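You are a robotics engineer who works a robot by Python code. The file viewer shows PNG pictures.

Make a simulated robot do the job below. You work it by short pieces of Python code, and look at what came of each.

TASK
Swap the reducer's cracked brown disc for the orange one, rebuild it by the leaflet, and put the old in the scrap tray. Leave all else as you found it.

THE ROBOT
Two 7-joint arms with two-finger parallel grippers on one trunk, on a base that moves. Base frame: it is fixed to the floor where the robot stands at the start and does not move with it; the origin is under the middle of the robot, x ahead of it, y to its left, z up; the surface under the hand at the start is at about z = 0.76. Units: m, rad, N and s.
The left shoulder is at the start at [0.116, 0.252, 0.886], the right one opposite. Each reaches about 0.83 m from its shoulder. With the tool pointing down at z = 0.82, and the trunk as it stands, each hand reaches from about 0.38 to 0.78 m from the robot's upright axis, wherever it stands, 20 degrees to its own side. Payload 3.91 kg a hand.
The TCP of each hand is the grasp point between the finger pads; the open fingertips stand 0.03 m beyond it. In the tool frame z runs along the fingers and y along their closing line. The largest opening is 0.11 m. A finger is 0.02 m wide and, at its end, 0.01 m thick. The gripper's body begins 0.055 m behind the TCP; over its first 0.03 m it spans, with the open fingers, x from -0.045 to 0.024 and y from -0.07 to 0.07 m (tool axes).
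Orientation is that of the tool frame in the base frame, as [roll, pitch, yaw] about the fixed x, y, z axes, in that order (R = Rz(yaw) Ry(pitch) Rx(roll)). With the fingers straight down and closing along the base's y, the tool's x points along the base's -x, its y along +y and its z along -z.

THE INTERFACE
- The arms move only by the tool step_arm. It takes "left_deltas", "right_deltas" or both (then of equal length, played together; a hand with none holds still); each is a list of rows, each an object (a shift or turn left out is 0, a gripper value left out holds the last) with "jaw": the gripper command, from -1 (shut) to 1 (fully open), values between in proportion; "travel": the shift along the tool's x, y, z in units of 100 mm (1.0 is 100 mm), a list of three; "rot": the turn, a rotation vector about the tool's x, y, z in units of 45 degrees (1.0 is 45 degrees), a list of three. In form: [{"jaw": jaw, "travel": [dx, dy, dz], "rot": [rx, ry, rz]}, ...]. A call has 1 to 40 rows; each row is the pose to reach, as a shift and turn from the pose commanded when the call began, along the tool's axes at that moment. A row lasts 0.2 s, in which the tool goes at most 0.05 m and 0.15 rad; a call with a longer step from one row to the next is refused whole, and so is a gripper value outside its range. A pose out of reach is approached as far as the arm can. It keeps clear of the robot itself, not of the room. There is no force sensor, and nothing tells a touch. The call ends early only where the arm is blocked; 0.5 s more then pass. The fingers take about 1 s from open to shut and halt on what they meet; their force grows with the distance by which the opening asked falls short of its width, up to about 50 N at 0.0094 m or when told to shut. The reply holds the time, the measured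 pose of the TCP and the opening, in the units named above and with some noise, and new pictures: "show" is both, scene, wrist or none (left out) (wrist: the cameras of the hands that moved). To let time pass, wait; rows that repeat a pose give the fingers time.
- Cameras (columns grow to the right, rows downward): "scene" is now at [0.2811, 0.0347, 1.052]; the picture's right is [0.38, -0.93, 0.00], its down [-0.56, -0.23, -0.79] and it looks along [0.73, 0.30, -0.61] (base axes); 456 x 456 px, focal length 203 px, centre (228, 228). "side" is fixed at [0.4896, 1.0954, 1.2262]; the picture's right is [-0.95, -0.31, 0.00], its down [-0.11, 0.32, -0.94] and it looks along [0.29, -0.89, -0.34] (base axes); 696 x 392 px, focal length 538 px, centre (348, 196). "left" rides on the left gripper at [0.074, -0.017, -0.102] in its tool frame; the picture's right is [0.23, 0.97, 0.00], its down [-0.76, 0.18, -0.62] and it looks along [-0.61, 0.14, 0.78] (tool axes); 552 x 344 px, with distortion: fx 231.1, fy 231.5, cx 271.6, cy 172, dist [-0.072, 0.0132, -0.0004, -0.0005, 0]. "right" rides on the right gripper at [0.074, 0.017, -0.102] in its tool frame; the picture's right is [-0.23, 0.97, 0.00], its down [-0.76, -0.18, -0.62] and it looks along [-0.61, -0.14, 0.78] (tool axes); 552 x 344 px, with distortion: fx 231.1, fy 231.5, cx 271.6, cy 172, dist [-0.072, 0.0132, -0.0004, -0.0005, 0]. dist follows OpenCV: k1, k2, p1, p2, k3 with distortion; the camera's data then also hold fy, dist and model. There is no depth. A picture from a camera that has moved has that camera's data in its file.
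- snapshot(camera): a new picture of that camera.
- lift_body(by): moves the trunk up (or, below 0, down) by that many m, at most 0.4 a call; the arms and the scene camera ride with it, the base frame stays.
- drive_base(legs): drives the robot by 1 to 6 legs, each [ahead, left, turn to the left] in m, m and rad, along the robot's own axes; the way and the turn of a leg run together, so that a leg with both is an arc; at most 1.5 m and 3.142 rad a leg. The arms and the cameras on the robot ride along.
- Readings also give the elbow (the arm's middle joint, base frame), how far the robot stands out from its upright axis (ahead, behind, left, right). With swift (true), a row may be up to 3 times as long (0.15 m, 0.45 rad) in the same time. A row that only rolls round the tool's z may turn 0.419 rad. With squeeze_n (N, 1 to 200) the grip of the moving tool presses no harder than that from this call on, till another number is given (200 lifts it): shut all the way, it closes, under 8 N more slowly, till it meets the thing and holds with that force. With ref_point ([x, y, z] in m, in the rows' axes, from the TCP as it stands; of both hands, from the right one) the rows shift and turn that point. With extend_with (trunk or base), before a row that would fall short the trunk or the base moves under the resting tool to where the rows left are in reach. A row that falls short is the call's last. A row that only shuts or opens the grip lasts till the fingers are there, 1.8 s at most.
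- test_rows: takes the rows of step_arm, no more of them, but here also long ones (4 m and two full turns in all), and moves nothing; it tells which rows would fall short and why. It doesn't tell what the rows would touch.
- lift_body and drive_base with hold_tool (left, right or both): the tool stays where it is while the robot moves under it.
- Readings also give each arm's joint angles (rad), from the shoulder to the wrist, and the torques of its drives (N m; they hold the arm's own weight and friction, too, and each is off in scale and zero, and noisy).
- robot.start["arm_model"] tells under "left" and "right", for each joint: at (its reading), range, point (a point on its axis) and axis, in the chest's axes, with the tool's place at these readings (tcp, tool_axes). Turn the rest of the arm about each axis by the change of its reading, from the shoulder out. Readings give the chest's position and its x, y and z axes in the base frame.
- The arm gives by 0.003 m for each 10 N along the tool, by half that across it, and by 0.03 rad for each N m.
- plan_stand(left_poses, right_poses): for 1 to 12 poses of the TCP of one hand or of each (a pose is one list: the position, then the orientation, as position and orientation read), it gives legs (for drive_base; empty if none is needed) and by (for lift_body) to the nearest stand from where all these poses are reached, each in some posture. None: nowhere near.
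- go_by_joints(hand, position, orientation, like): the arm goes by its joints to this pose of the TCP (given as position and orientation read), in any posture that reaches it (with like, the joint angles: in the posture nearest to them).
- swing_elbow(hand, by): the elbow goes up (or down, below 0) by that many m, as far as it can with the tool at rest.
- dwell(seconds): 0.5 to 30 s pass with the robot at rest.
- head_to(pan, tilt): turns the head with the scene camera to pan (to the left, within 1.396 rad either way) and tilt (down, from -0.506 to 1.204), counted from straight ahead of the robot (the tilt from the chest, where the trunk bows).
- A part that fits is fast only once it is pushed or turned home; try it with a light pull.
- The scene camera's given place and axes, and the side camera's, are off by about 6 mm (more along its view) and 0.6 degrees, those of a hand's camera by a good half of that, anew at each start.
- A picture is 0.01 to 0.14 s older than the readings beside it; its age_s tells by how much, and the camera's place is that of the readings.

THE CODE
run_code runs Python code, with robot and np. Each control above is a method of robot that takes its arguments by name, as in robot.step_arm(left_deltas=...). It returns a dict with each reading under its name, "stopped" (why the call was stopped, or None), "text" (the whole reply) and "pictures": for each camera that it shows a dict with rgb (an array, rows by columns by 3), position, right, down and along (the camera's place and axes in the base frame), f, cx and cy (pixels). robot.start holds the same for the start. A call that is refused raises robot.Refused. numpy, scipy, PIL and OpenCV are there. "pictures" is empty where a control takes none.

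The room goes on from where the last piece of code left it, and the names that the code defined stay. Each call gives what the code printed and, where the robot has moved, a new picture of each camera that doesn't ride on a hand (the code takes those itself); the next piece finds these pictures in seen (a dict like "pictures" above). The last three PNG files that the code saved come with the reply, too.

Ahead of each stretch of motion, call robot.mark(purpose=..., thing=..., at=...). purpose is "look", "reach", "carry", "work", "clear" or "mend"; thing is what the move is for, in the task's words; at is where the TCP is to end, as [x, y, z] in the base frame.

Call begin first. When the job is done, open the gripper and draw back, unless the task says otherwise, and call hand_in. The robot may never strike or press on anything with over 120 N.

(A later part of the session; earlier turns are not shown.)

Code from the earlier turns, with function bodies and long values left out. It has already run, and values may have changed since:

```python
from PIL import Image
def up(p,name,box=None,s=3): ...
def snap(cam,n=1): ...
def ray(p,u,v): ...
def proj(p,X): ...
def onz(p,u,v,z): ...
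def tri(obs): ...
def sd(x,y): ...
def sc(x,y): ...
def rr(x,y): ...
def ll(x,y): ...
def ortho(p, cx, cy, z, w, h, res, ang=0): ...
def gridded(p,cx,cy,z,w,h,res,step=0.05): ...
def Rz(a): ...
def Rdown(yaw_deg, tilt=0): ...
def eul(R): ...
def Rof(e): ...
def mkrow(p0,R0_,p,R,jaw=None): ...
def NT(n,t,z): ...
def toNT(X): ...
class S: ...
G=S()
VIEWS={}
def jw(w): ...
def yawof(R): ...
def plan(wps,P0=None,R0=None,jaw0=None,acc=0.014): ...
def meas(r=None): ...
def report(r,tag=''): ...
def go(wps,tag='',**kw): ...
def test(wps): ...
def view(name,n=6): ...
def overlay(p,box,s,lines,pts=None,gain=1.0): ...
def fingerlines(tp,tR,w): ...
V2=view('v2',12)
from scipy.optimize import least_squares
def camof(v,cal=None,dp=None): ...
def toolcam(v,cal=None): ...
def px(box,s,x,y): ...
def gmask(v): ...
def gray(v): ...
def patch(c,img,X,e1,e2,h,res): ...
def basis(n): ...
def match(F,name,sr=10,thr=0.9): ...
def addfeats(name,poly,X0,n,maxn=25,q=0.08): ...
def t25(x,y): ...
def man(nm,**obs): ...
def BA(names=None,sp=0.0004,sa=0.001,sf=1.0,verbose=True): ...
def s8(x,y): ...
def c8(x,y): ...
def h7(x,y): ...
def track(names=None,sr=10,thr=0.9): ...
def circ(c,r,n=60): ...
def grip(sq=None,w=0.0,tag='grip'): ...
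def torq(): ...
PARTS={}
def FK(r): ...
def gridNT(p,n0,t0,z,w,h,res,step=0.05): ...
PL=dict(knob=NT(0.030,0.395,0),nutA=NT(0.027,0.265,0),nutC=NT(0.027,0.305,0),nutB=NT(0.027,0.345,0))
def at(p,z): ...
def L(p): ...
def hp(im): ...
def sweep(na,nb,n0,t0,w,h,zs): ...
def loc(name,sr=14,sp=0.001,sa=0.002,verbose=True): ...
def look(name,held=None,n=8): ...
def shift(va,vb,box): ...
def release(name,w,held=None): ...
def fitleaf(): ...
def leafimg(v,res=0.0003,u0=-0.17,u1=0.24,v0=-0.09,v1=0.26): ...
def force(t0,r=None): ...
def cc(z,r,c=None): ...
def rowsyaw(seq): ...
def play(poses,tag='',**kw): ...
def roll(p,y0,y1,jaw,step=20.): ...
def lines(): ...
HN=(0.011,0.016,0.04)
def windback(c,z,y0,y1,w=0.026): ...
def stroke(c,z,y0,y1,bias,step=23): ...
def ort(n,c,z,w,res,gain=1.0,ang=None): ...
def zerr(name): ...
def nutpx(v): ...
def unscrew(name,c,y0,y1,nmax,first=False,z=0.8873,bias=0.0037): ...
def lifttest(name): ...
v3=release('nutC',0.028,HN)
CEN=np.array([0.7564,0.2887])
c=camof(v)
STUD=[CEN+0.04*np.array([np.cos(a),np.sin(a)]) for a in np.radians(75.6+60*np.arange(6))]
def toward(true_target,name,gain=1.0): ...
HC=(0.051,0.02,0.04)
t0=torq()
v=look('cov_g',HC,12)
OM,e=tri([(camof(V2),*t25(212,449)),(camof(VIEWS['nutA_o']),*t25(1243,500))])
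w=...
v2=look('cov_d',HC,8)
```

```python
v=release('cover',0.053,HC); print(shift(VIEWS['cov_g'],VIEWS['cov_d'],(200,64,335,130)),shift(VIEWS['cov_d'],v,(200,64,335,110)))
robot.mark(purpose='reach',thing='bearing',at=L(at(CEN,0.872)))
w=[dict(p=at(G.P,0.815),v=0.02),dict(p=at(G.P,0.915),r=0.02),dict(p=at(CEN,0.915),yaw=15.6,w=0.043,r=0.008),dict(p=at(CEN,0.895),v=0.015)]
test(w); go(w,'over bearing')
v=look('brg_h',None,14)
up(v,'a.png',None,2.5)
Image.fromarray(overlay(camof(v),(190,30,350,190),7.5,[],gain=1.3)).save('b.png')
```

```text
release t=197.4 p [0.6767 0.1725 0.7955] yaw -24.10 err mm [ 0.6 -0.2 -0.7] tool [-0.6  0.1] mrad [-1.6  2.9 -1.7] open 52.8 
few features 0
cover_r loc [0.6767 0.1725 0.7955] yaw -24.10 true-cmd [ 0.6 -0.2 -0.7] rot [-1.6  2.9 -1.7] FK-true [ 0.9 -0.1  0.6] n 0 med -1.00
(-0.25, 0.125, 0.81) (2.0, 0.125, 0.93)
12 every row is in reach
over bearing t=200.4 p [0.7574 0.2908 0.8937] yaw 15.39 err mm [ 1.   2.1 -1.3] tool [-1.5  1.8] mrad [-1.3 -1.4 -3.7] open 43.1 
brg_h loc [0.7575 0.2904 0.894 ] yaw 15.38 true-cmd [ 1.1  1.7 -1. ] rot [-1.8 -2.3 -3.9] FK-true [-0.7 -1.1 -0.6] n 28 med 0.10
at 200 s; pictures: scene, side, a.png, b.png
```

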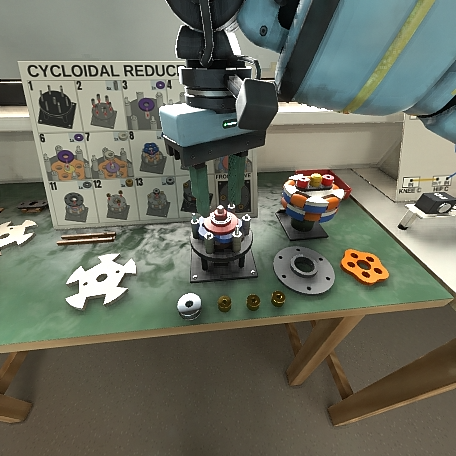

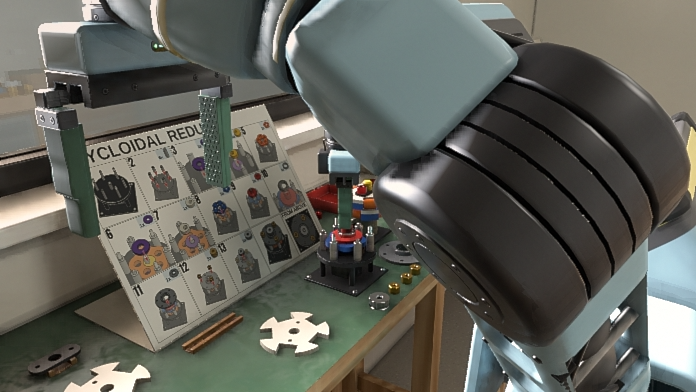

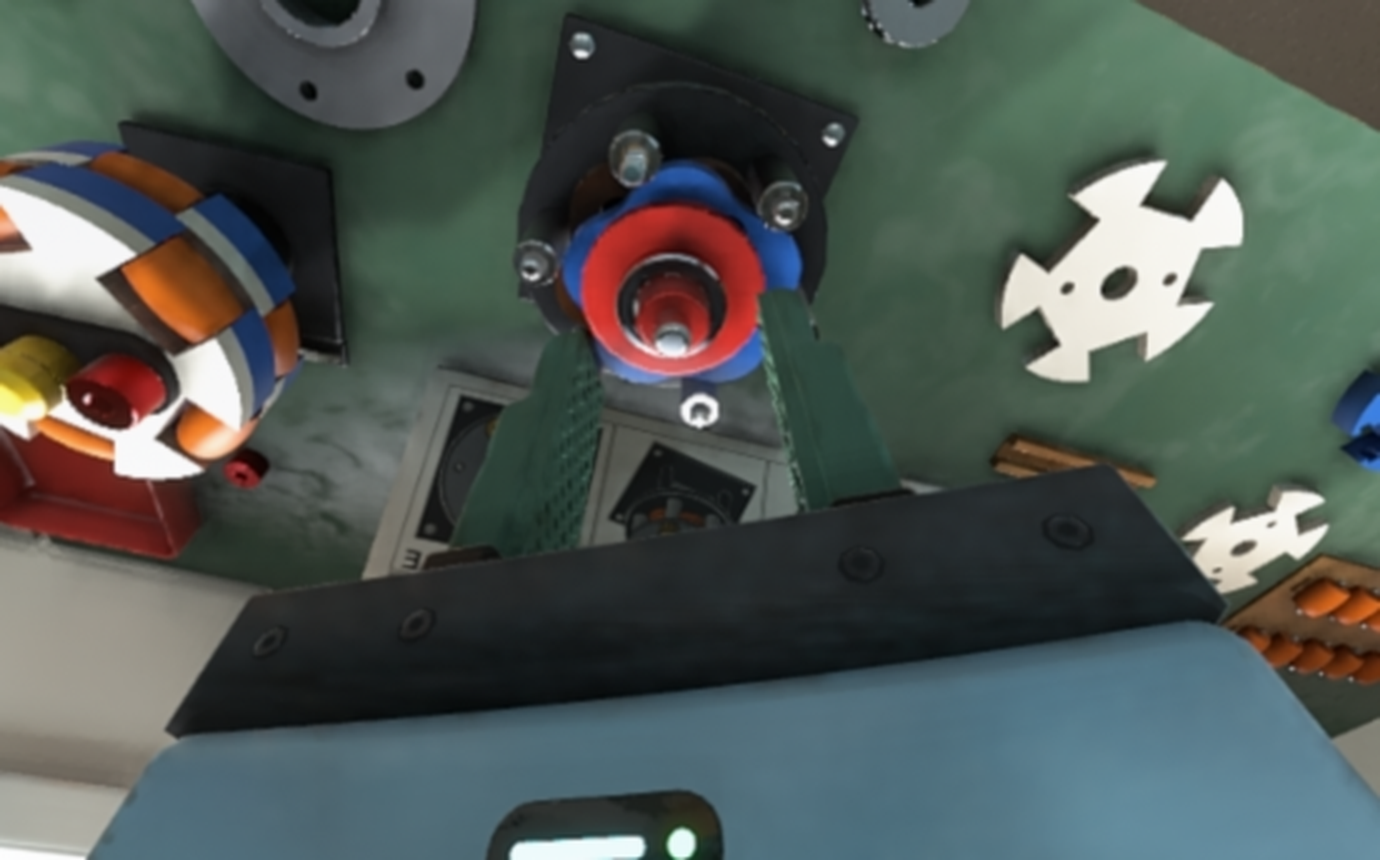

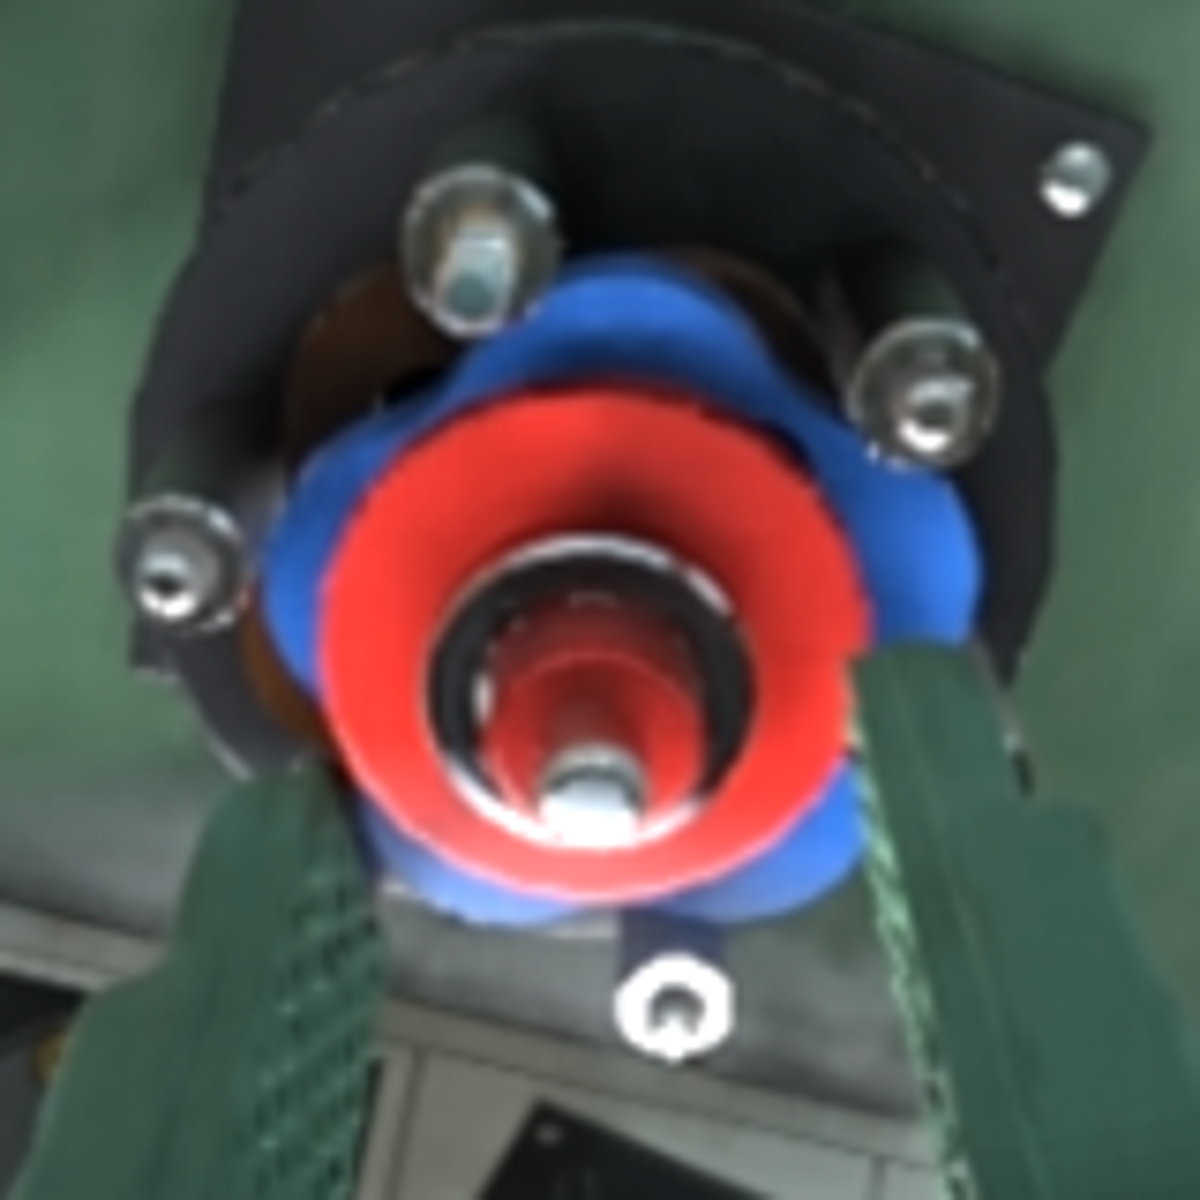

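```python
def fitz(v,pts,c=None,free_xy=False,z0=0.84,r0=0.02,tool=False):
    cam=toolcam(v) if tool else camof(v); c=CEN if c is None else c
    D=np.array([ray(cam,*p) for p in pts]);o=cam['position']
    def f(x):
        z,r=x[:2]; cx=x[2:4] if free_xy else c; z=z0 if free_xy else z
        P=o+D*((z-o[2])/D[:,2])[:,None]; return (np.linalg.norm(P[:,:2]-cx,axis=1)-r)*1000
    s=least_squares(f,np.r_[z0,r0,c] if free_xy else [z0,r0],x_scale=1e-3);return np.round(s.x,4),np.round(np.abs(s.fun).max(),2)
v=VIEWS['brg_h'];bb=(190,30)
def P_(l,b=None,s=7.5): return [px(bb if b is None else b,s,*p) for p in l]
print('flange',fitz(v,P_([(590,391),(319,650),(872,630),(595,899),(400,468),(790,462),(400,830),(790,825)])))
print('bearing',fitz(v,P_([(592,538),(424,690),(757,690),(480,577),(705,575),(690,825),(480,815)])))
print('hub top',fitz(v,P_([(595,652),(484,740),(704,745),(520,680),(675,682)])))
def lines(): return [cc(.8462,.016),cc(.839,.016),cc(.839,.028),cc(.835,.028),cc(.856,.01),cc(.808,.05)]+[cc(.843,.0065,s) for s in STUD]
Image.fromarray(overlay(camof(v),(190,30,350,190),7.5,lines(),gain=1.3)).save('b.png')
Image.fromarray(overlay(camof(VIEWS['cov_d']),(420,110,552,280),7,lines(),gain=1.6)).save('a.png')
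```

```text
flange (array([0.8393, 0.0268]), np.float64(0.82))
bearing (array([0.847, 0.016]), np.float64(0.71))
hub top (array([0.8571, 0.0099]), np.float64(0.77))
at 200 s; pictures: b.png, a.png
```

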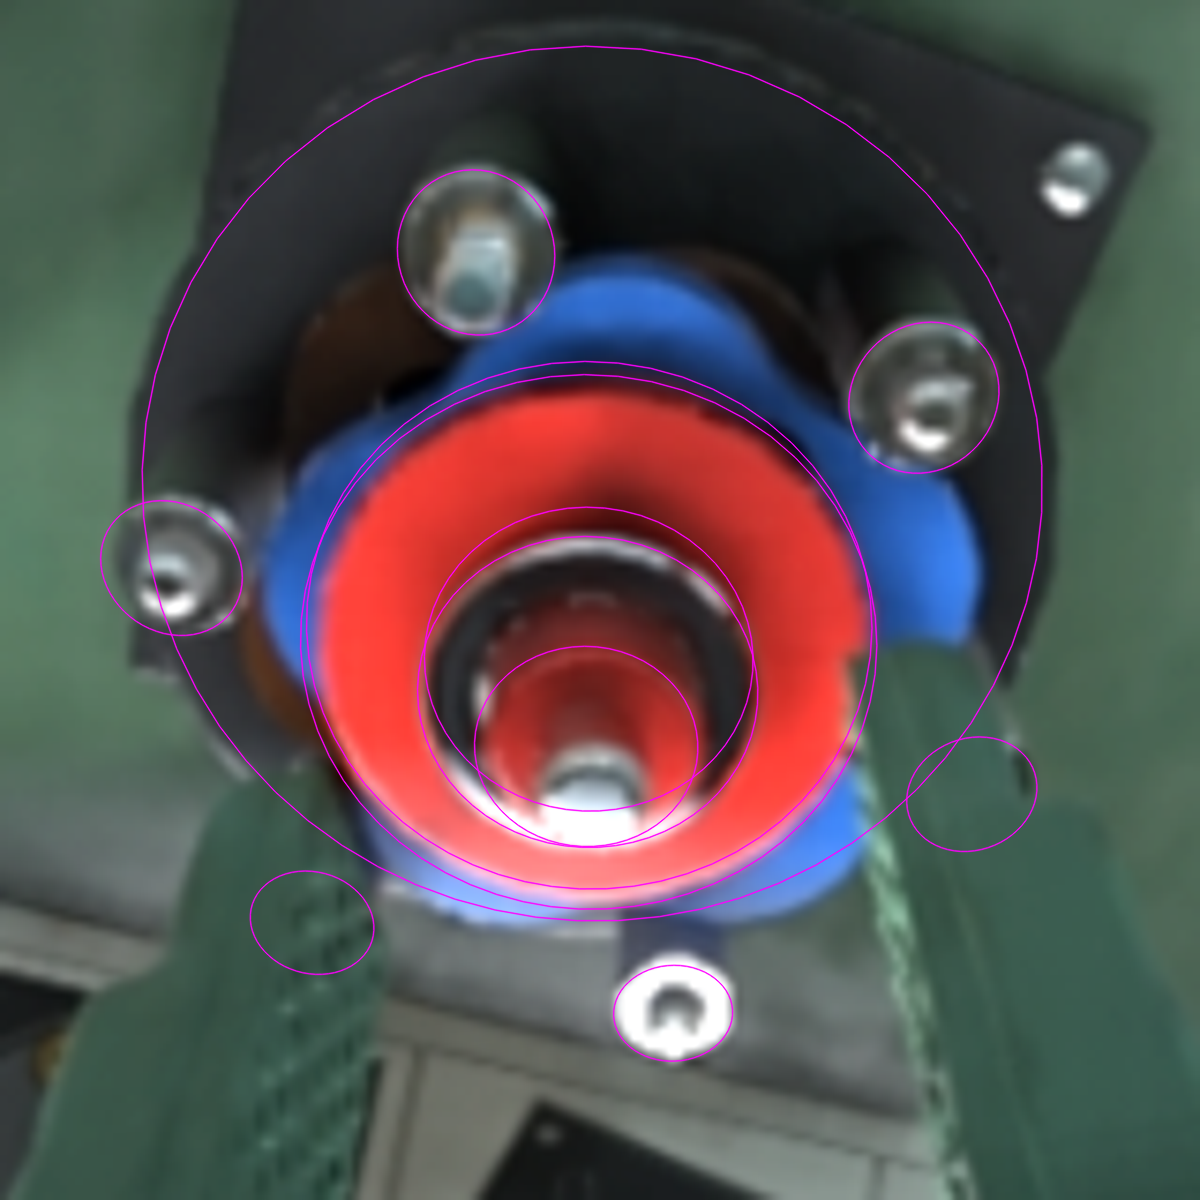

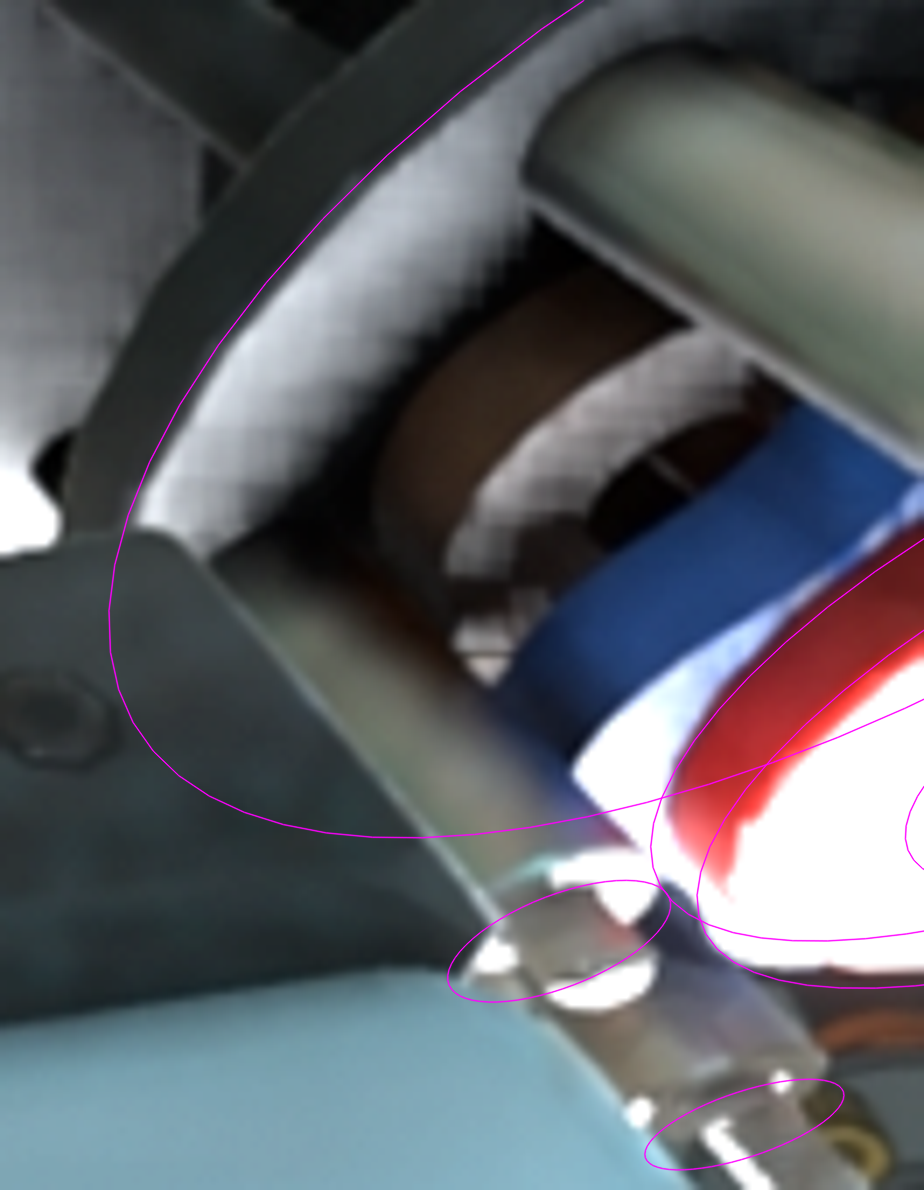

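```python
def rectpts(x0,x1,y0,y1,n=8):
    a=np.linspace(0,1,n);return np.vstack([np.c_[x0+(x1-x0)*a,y0+0*a],np.c_[x0+(x1-x0)*a,y1+0*a],np.c_[x0+0*a,y0+(y1-y0)*a],np.c_[x1+0*a,y0+(y1-y0)*a]])
LOWC=[(.097,.537,.054),(.030,.394,.017),(.027,.345,.01),(.024,.304,.01),(.027,.268,.01),(.075,.208,.05),(.072,.10,.039),(.187,.163,.055)]
LOWR=[(.072,.183,.284,.396),(.147,.24,.122,.207),(.187,.213,.545,.655),(.226,.5,.25,.68),(.24,.37,0,.11)]
TALL=[(.125,.34,.047),(.187,.163,.055)]
def dist(P,circs,rects):
    d=[(np.hypot(P[:,0]-c[0],P[:,1]-c[1])-c[2]).min() for c in circs]
    d+=[np.hypot(np.maximum(0,np.maximum(r[0]-P[:,0],P[:,0]-r[1])),np.maximum(0,np.maximum(r[2]-P[:,1],P[:,1]-r[3]))).min() for r in rects]
    return min(d)
def clear(n,t,yrel,rad,low,extra,halfopen=None):
    a=np.radians(yrel);Rm=np.array([[np.cos(a),-np.sin(a)],[np.sin(a),np.cos(a)]]);c=np.array([n,t]);h=rad+.005 if halfopen is None else halfopen
    d1=min(dist(c[None],LOWC+extra,LOWR)-rad,n-rad-.003,t-rad-.003)
    d2=dist(np.vstack([rectpts(-.01,.01,h,h+.01,3),rectpts(-.01,.01,-h-.01,-h,3)])@Rm.T+c,LOWC+extra,LOWR)
    d3=dist(rectpts(-.024,.045,-.07,.07,12)@Rm.T+c,TALL if low else TALL[1:],[])
    return np.round(np.array([d1,d2,d3])*1000,1)
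cand=[('bearing',.027,.462,-10,.016,True),('carrier',.078,.438,0,.027,False),('blue',.172,.452,-75,.038,True),('cam',.026,.150,-30,.011,True),('spacer',.03,.04,-30,.014,True)]
ex=[]
for nm,n,t,y,rad,low in cand:
    print(nm,clear(n,t,y,rad,low,ex,.015 if nm=='carrier' else None),robot.test_rows(right_deltas=[mkrow(G.P,G.R,p,Rdown(yy)) for p,yy in((at(CEN,.925),15.6),(NT(n,t,.925),y-14),(NT(n,t,.79),y-14))])['text']);ex.append((n,t,rad))
for n,t,y in[(.195,.515,-30),(.195,.515,0),(.027,.505,-10),(.027,.505,-40),(.15,.05,-30)]:
    print((n,t,y),clear(n,t,y,.014,True,ex),robot.test_rows(right_deltas=[mkrow(G.P,G.R,p,Rdown(yy)) for p,yy in((at(CEN,.91),15.6),(NT(n,t,.89),y-14),(NT(n,t,.79),y-14))])['text'])
```

```text
bearing [ 8.  17.7 32.9] every row is in reach
carrier [ 13.4  17.  159.8] every row is in reach
blue [16.   0.2  4.2] right hand would fall short: row 2, 3 (row 2: the arm would meet the robot's body; short by 0.01 m and 0.14 rad; another posture of the arm reaches the last pose; with extend_with the robot looks for a place from which the rows are in reach)
cam [12.  -1.1 35.6] every row is in reach
spacer [13.   5.1 63.7] every row is in reach
(0.195, 0.515, -30) [15.1 -0.9 69.6] right hand would fall short: row 2, 3 (row 2: the arm would meet the robot's body; short by 0.07 m and 0.384 rad; no clear posture reaches the last pose from here; it does with the base 0.071 m ahead and 0.071 to the left; it does with the tool turned by [0.384, -0.367, 0.0] rad about the base axes; with extend_with the robot looks for a place from which the rows are in reach)
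(0.195, 0.515, 0) [15.1 -1.6 67.6] right hand would fall short: row 2, 3 (row 2: the arm would meet the robot's body; short by 0.072 m and 0.192 rad; no clear posture reaches the last pose from here; it does with the base 0.071 m ahead and 0.071 to the left; it does with the tool turned by [0.506, -0.122, 0.0] rad about the base axes; with extend_with the robot looks for a place from which the rows are in reach)
(0.027, 0.505, -10) [ 9.  -2.4 63.1] every row is in reach
(0.027, 0.505, -40) [ 9.  -7.4 89.3] every row is in reach
(0.15, 0.05, -30) [33.  33.5 -8.6] every row is in reach
at 200 s; pictures: scene, side
```

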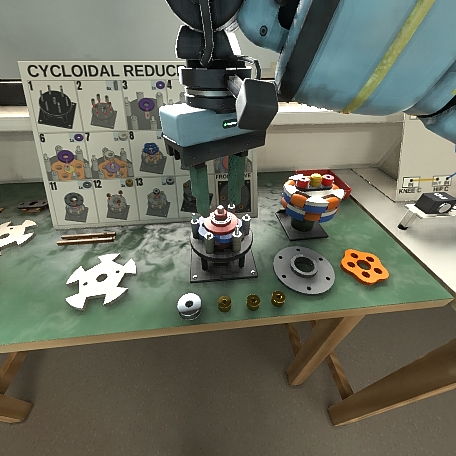

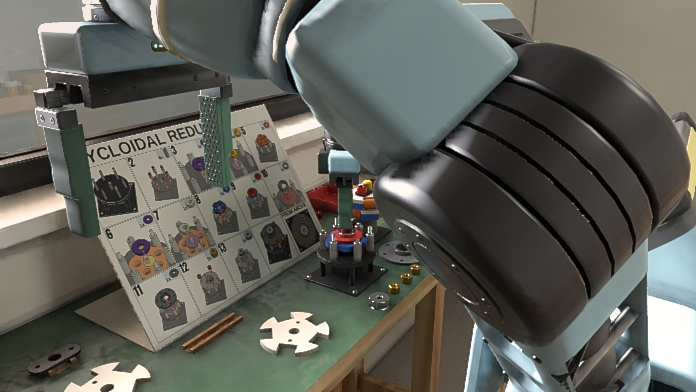

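```python
specs=[('bearing',.016,True,None),('carrier',.027,False,.015),('blue',.038,True,.041),('cam',.011,True,None),('spacer',.014,True,None)]
def opts(spec,ex,thr):
    out=[]
    for n in np.arange(.022,.21,.005):
        for t in np.arange(.02,.56,.005):
            if t>.39 and np.hypot(n+.30,t-.12)>.537: continue
            c=np.array([[n,t]])
            d1=min(dist(c,LOWC+ex,LOWR)-spec[1],n-spec[1]-.003,t-spec[1]-.003)*1000
            if d1<thr: continue
            best=max(((min(clear(n,t,y,spec[1],spec[2],ex,spec[3]).min(),16)-abs(y)*.02,y) for y in(-90,-75,-60,-45,-30,-15,0,15,30,45)))
            if best[0]>=thr-1: out.append((round(best[0],1),round(n,3),round(t,3),best[1]))
    return sorted(out,reverse=True)
for sp in specs[:4]:
    o=opts(sp,[],8); print(sp[0])
    for lo,hi in((0,.12),(.12,.39),(.39,.49),(.49,.6)): print('  ',[tuple(float(a) for a in x) for x in o if lo<=x[2]<hi][:7])
```

```text
bearing
   [(15.4, 0.122, 0.035, -30.0), (15.4, 0.117, 0.04, -30.0), (15.4, 0.117, 0.035, -30.0), (15.4, 0.112, 0.035, -30.0), (15.3, 0.127, 0.035, -30.0), (15.1, 0.192, 0.035, -45.0), (15.1, 0.147, 0.035, 45.0)]
   []
   [(15.7, 0.037, 0.465, 15.0), (15.7, 0.037, 0.46, 15.0), (15.4, 0.052, 0.455, 30.0), (15.4, 0.047, 0.46, 30.0), (15.4, 0.047, 0.455, 30.0), (15.4, 0.047, 0.45, 30.0), (15.4, 0.042, 0.47, 30.0)]
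   [(9.9, 0.032, 0.49, 15.0), (8.0, 0.027, 0.49, 0.0), (7.7, 0.027, 0.5, 15.0), (7.7, 0.027, 0.495, 15.0)]
carrier
   [(14.8, 0.197, 0.055, -60.0), (14.8, 0.197, 0.05, -60.0), (14.8, 0.192, 0.055, -60.0), (14.8, 0.192, 0.05, -60.0), (14.8, 0.187, 0.05, -60.0), (14.8, 0.182, 0.05, -60.0), (14.5, 0.197, 0.065, -75.0)]
   []
   [(16.0, 0.127, 0.44, 0.0), (16.0, 0.122, 0.44, 0.0), (16.0, 0.117, 0.44, 0.0), (16.0, 0.112, 0.44, 0.0), (16.0, 0.107, 0.44, 0.0), (16.0, 0.102, 0.44, 0.0), (16.0, 0.097, 0.44, 0.0)]
   []
blue
   [(12.5, 0.172, 0.055, -75.0), (12.5, 0.167, 0.055, -75.0), (12.5, 0.162, 0.055, -75.0), (12.5, 0.157, 0.055, -75.0), (12.5, 0.152, 0.055, -75.0), (11.5, 0.162, 0.06, -75.0), (11.2, 0.157, 0.06, -75.0)]
   []
   []
   []
cam
   [(15.7, 0.137, 0.03, -15.0), (15.7, 0.132, 0.03, -15.0), (15.7, 0.127, 0.03, -15.0), (15.7, 0.122, 0.03, -15.0), (15.7, 0.117, 0.035, -15.0), (15.7, 0.117, 0.03, -15.0), (15.7, 0.112, 0.03, -15.0)]
   [(7.7, 0.022, 0.14, -15.0), (7.7, 0.022, 0.135, -15.0), (7.4, 0.022, 0.16, 30.0), (7.4, 0.022, 0.155, 30.0), (7.4, 0.022, 0.13, -30.0)]
   [(16.0, 0.037, 0.46, 0.0), (16.0, 0.032, 0.465, 0.0), (16.0, 0.032, 0.46, 0.0), (16.0, 0.032, 0.455, 0.0), (15.7, 0.042, 0.46, 15.0), (15.7, 0.042, 0.455, -15.0), (15.7, 0.037, 0.465, 15.0)]
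   [(14.6, 0.032, 0.49, 30.0), (12.7, 0.027, 0.5, 15.0), (12.7, 0.027, 0.495, 15.0), (12.7, 0.027, 0.49, 15.0), (11.8, 0.032, 0.495, 30.0), (11.7, 0.027, 0.505, 15.0), (10.6, 0.037, 0.49, 30.0)]
at 200 s; pictures: none, as the robot has not moved
```

```python
PL.update(bearing=NT(0.034,0.465,0),carrier=NT(0.11,0.44,0),cam=NT(0.033,0.035,0),spacer=NT(0.13,0.035,0))
v=VIEWS['brg_h']
print(fitz(v,P_([(592,538),(424,690),(757,690),(480,577),(705,575),(690,825),(480,815)]),free_xy=True,z0=0.846))
print(fitz(v,P_([(590,391),(319,650),(872,630),(595,899),(400,468),(790,462),(400,830),(790,825)]),free_xy=True,z0=0.839))
HB=(0.017,0.018,0.034)
go([dict(p=toward([0.7564,0.2892,0.8708],'brg_h',1.0)+[0.0005,0.0007,-0.0004],v=0.008)],'down')
v0=look('brg_o',HB,8)
Image.fromarray(overlay(camof(v0),(190,50,350,200),7.5,lines(),gain=1.3)).save('a.png')
up(snap('side',8),'b.png',(310,200,390,280),12)
```

```text
(array([0.846 , 0.0161, 0.7569, 0.2891]), np.float64(0.48))
(array([0.839 , 0.0268, 0.7566, 0.2894]), np.float64(0.44))
down t=201.5 p [0.7576 0.2903 0.8694] yaw 15.39 err mm [ 1.8  2.1 -2. ] tool [-2.3  1.5] mrad [-1.3 -1.4 -3.7] open 43.1 
brg_o loc [0.7569 0.2893 0.8701] yaw 15.42 true-cmd [ 1.   1.  -1.4] rot [-1.  -2.  -3.2] FK-true [-0.7 -1.1 -0.7] n 29 med 0.09
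at 202 s; pictures: scene, side, a.png, b.png
```

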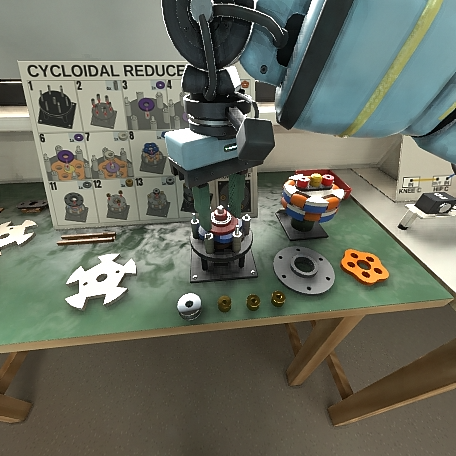

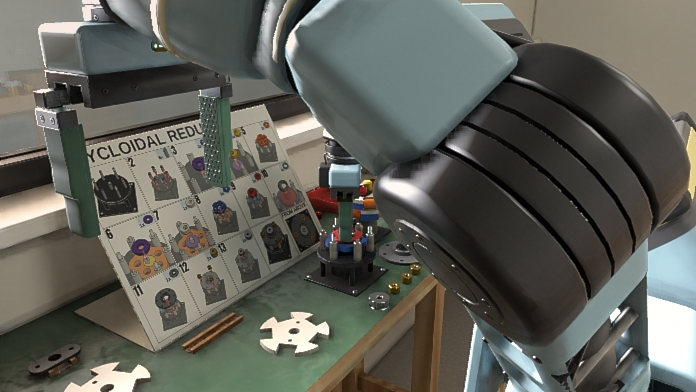

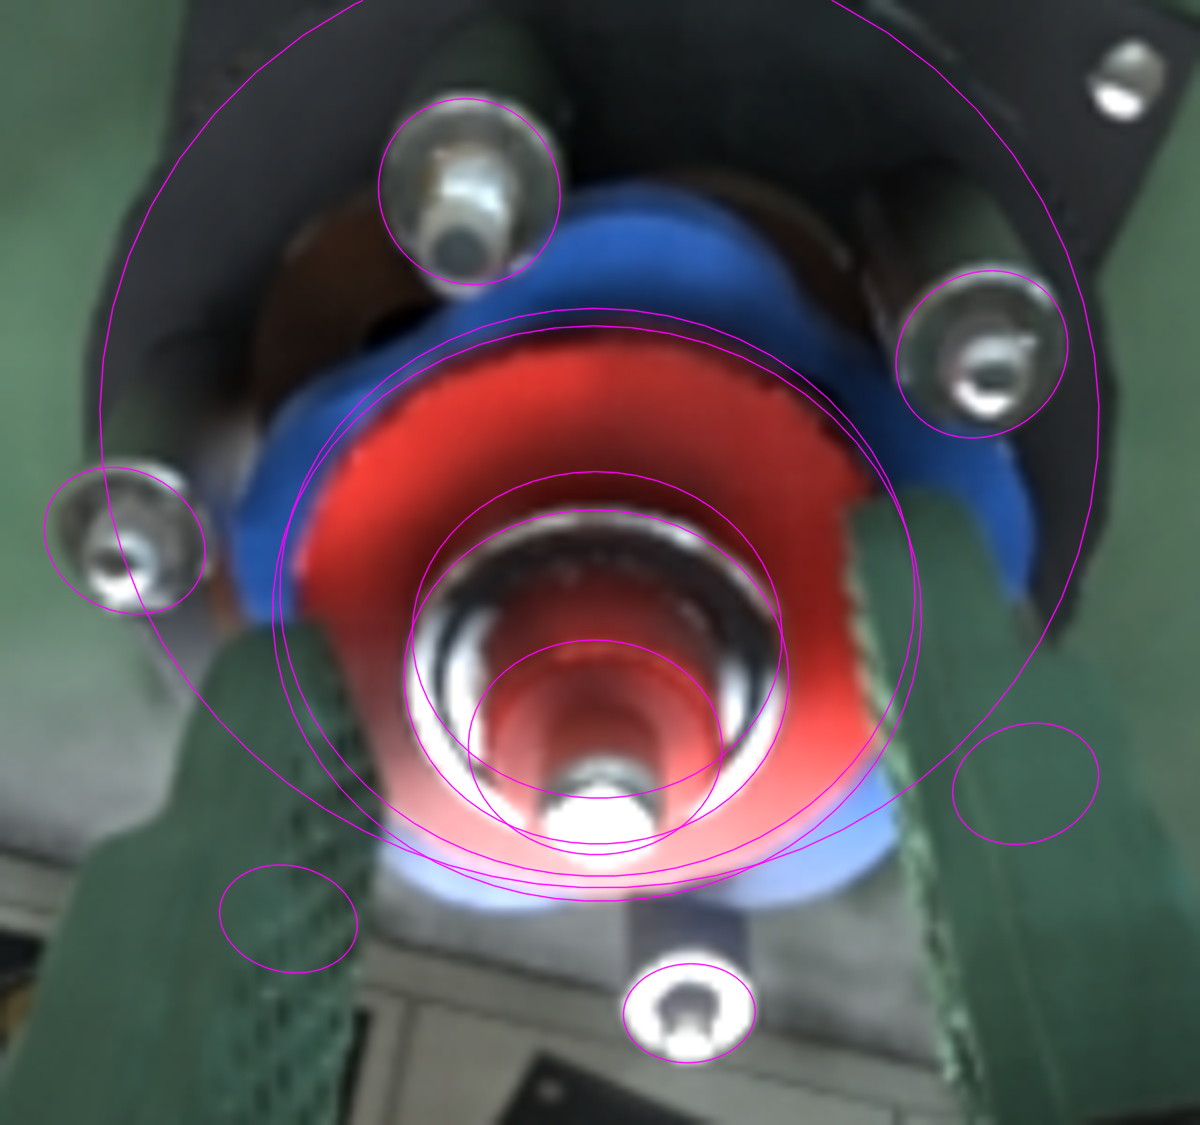

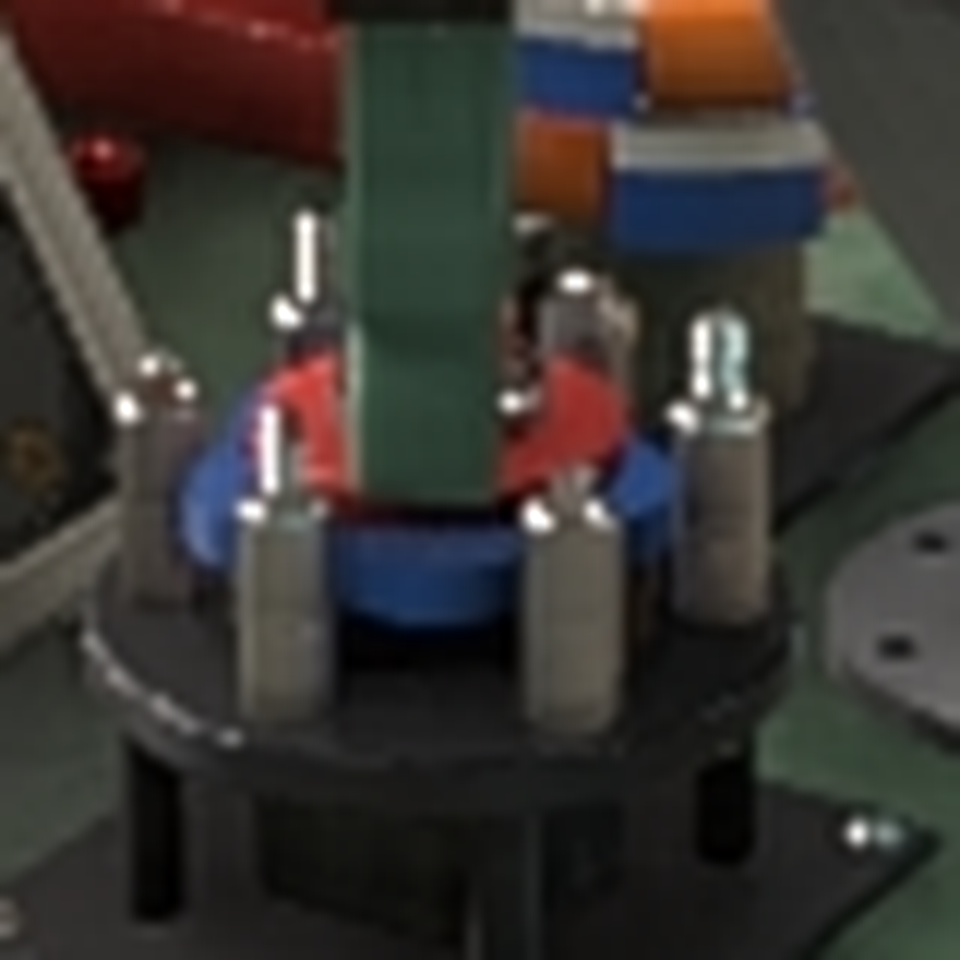

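```python
grip(25); t0=torq()
v=look('brg_g',HB,12)
PARTS['bearing']=dict(label='bearing',g='brg_g',w=G.last['right_opening'])
robot.mark(purpose='carry',thing='bearing',at=L(at(PL['bearing'],0.791)))
go([dict(p=G.P+[0,0,0.007],v=0.003)],'lift'); v2=look('brg_p',HB,8); print(force(t0))
Image.fromarray(np.hstack([overlay(x,(195,55,345,200),4.6,[cc(.839,.0268)],gain=1.3) for x in(camof(v),camof(v2))])).save('a.png')
up(snap('side',8),'b.png',(310,200,390,280),12)
```

```text
grip t=202.6 p [0.7576 0.2903 0.8694] yaw 15.39 err mm [ 1.8  2.1 -2. ] tool [-2.3  1.5] mrad [ 0.8 -0.8 -3.7] open 31.0 
brg_g loc [0.7569 0.2892 0.87  ] yaw 15.44 true-cmd [ 1.1  1.  -1.4] rot [-0.1 -1.6 -2.8] FK-true [-0.8 -1.  -0.7] n 28 med 0.11
lift t=203.7 p [0.756  0.2878 0.879 ] yaw 15.39 err mm [ 0.2 -0.4  0.6] tool [-0.  -0.5] mrad [ 0.8 -0.8 -3.7] open 31.0 
brg_p loc [0.7556 0.2885 0.8787] yaw 15.40 true-cmd [-0.2  0.2  0.3] rot [-0.2 -1.5 -3.4] FK-true [-1.1 -1.  -1.1] n 28 med 0.09
[-0.7  0.5  0.9]
at 204 s; pictures: scene, side, a.png, b.png
```

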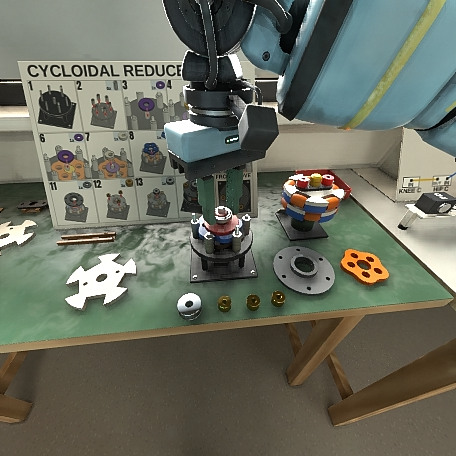

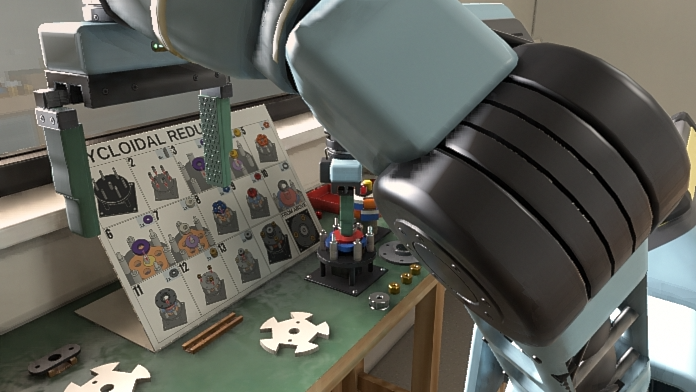

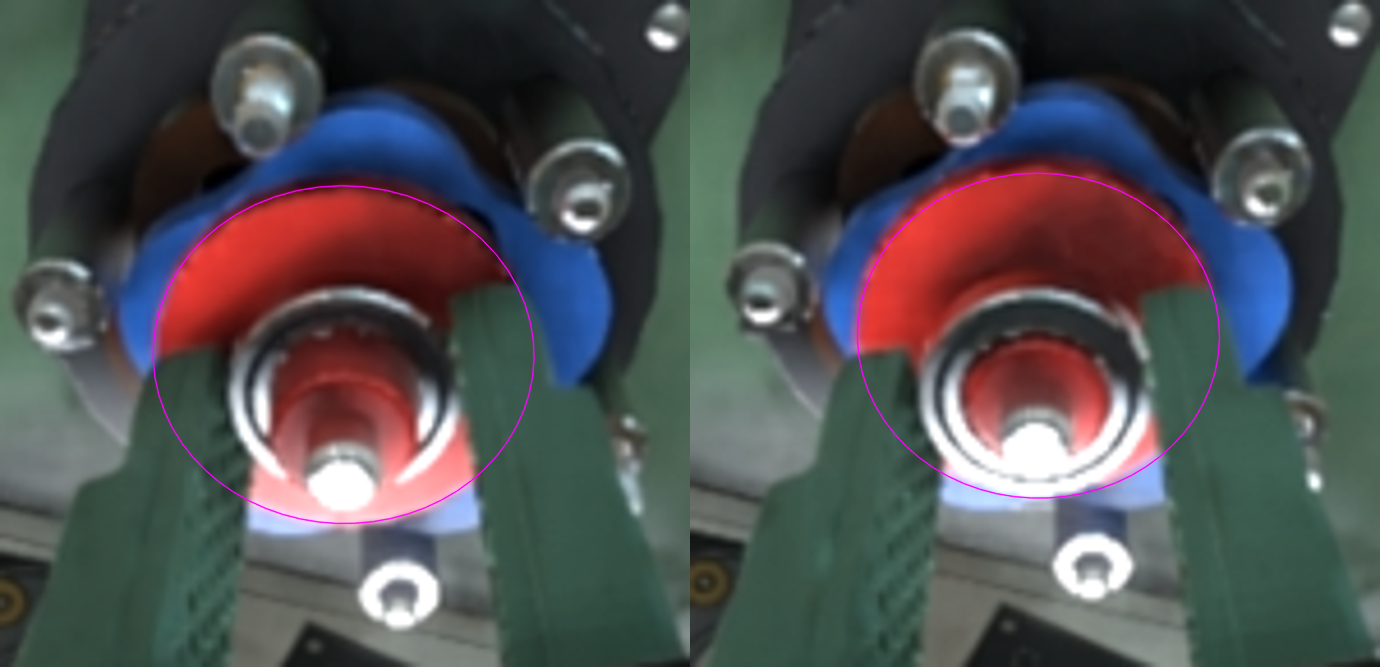

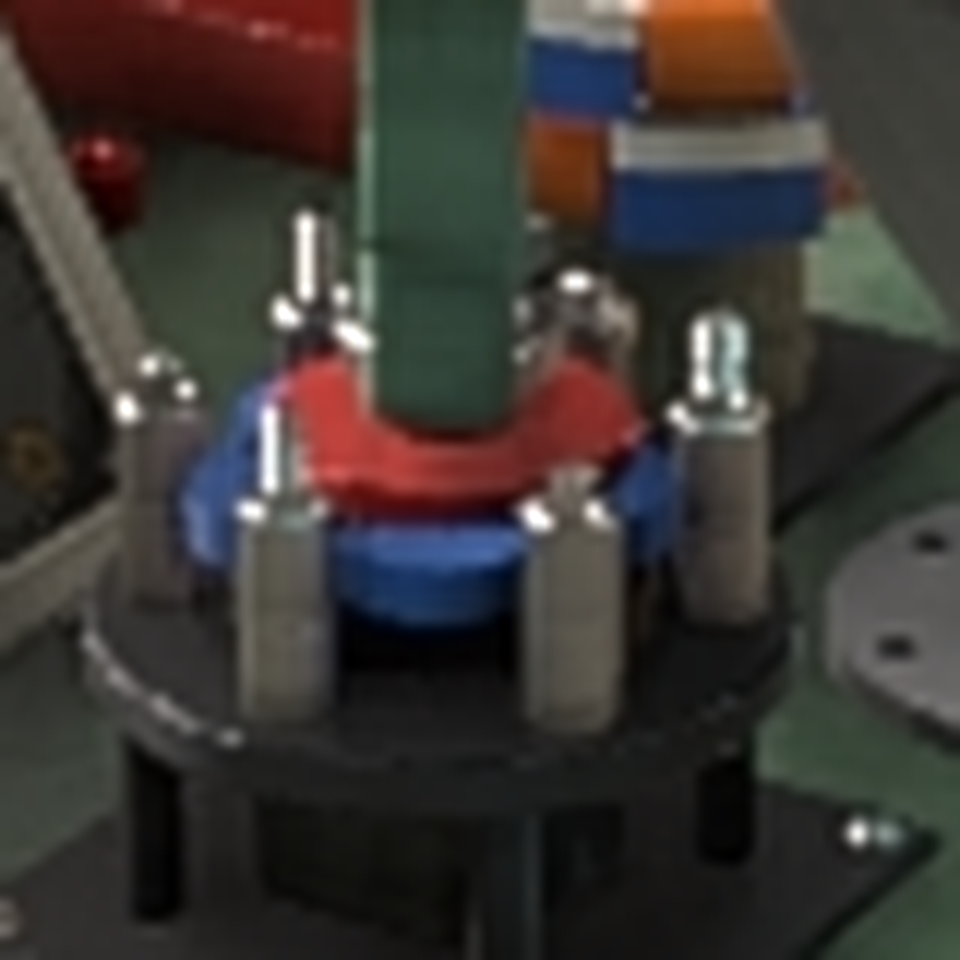

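```python
def carry(name,yaw,zput,zslow=0.895,ztop=0.912,held=None,p=None):
    p=PL[name] if p is None else p
    w=[dict(p=at(G.P,max(zslow,G.P[2]+.001)),v=0.006),dict(p=at(G.P,ztop),v=0.015,r=0.006),dict(p=at(p,ztop),yaw=yaw,r=0.02,v=0.035),dict(p=at(p,zput+0.012),v=0.035),dict(p=at(p,zput),v=0.005)]
    go(w,name+' down'); v=look(name+'_d',held,8); print(torq()); return v
v=carry('bearing',-4,0.7906,held=HB)
v2=release('bearing',0.042,HB)
print(shift(VIEWS['brg_p'],v,(255,116,290,135)),shift(v,v2,(255,116,290,160)))
robot.mark(purpose='reach',thing='red carrier',at=L(at(CEN,0.872)))
w=[dict(p=at(G.P,0.81),v=0.02),dict(p=at(G.P,0.912),r=0.02),dict(p=at(CEN,0.912),yaw=15.6,w=0.033,r=0.008),dict(p=at(CEN,0.893),v=0.015)]
go(w,'over carrier')
v3=look('car_h',None,14)
Image.fromarray(np.hstack([overlay(x,(215,80,325,190),6,[],gain=1.3) for x in(v,v2)])).save('a.png')
Image.fromarray(overlay(camof(v3),(190,30,350,190),7.5,[cc(.839,.0268),cc(.856,.01)],gain=1.3)).save('b.png')
```

```text
bearing down t=207.7 p [0.699  0.433  0.7899] yaw -3.87 err mm [ 0.5  1.  -0.7] tool [-0.4  1.1] mrad [-3.7 -0.8  2.2] open 31.0 
few features 2
bearing_d loc [0.699  0.433  0.7899] yaw -3.87 true-cmd [ 0.5  1.  -0.7] rot [-3.7 -0.8  2.2] FK-true [ 0.3 -1.3  1.7] n 2 med -1.00
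[18.32  1.55  8.7   0.11  0.01  0.34  0.09]
release t=208.3 p [0.6987 0.433  0.7899] yaw -3.87 err mm [ 0.2  1.  -0.7] tool [-0.1  1.1] mrad [-3.7 -0.8  2.2] open 42.0 
few features 1
bearing_r loc [0.6987 0.433  0.7899] yaw -3.87 true-cmd [ 0.2  1.  -0.7] rot [-3.7 -0.8  2.2] FK-true [ 0.  -1.2  1.5] n 1 med -1.00
(0.625, 0.125, 0.71) (0.0, -0.125, 0.99)
over carrier t=210.7 p [0.7573 0.2893 0.8921] yaw 15.50 err mm [ 0.9  0.6 -0.9] tool [-1.   0.3] mrad [ 4.9  3.4 -1.7] open 32.8 
car_h loc [0.7571 0.2896 0.892 ] yaw 15.51 true-cmd [ 0.7  0.9 -1. ] rot [ 4.2  3.1 -1.7] FK-true [-0.9 -0.5 -0.5] n 27 med 0.09
at 211 s; pictures: scene, side, a.png, b.png
```

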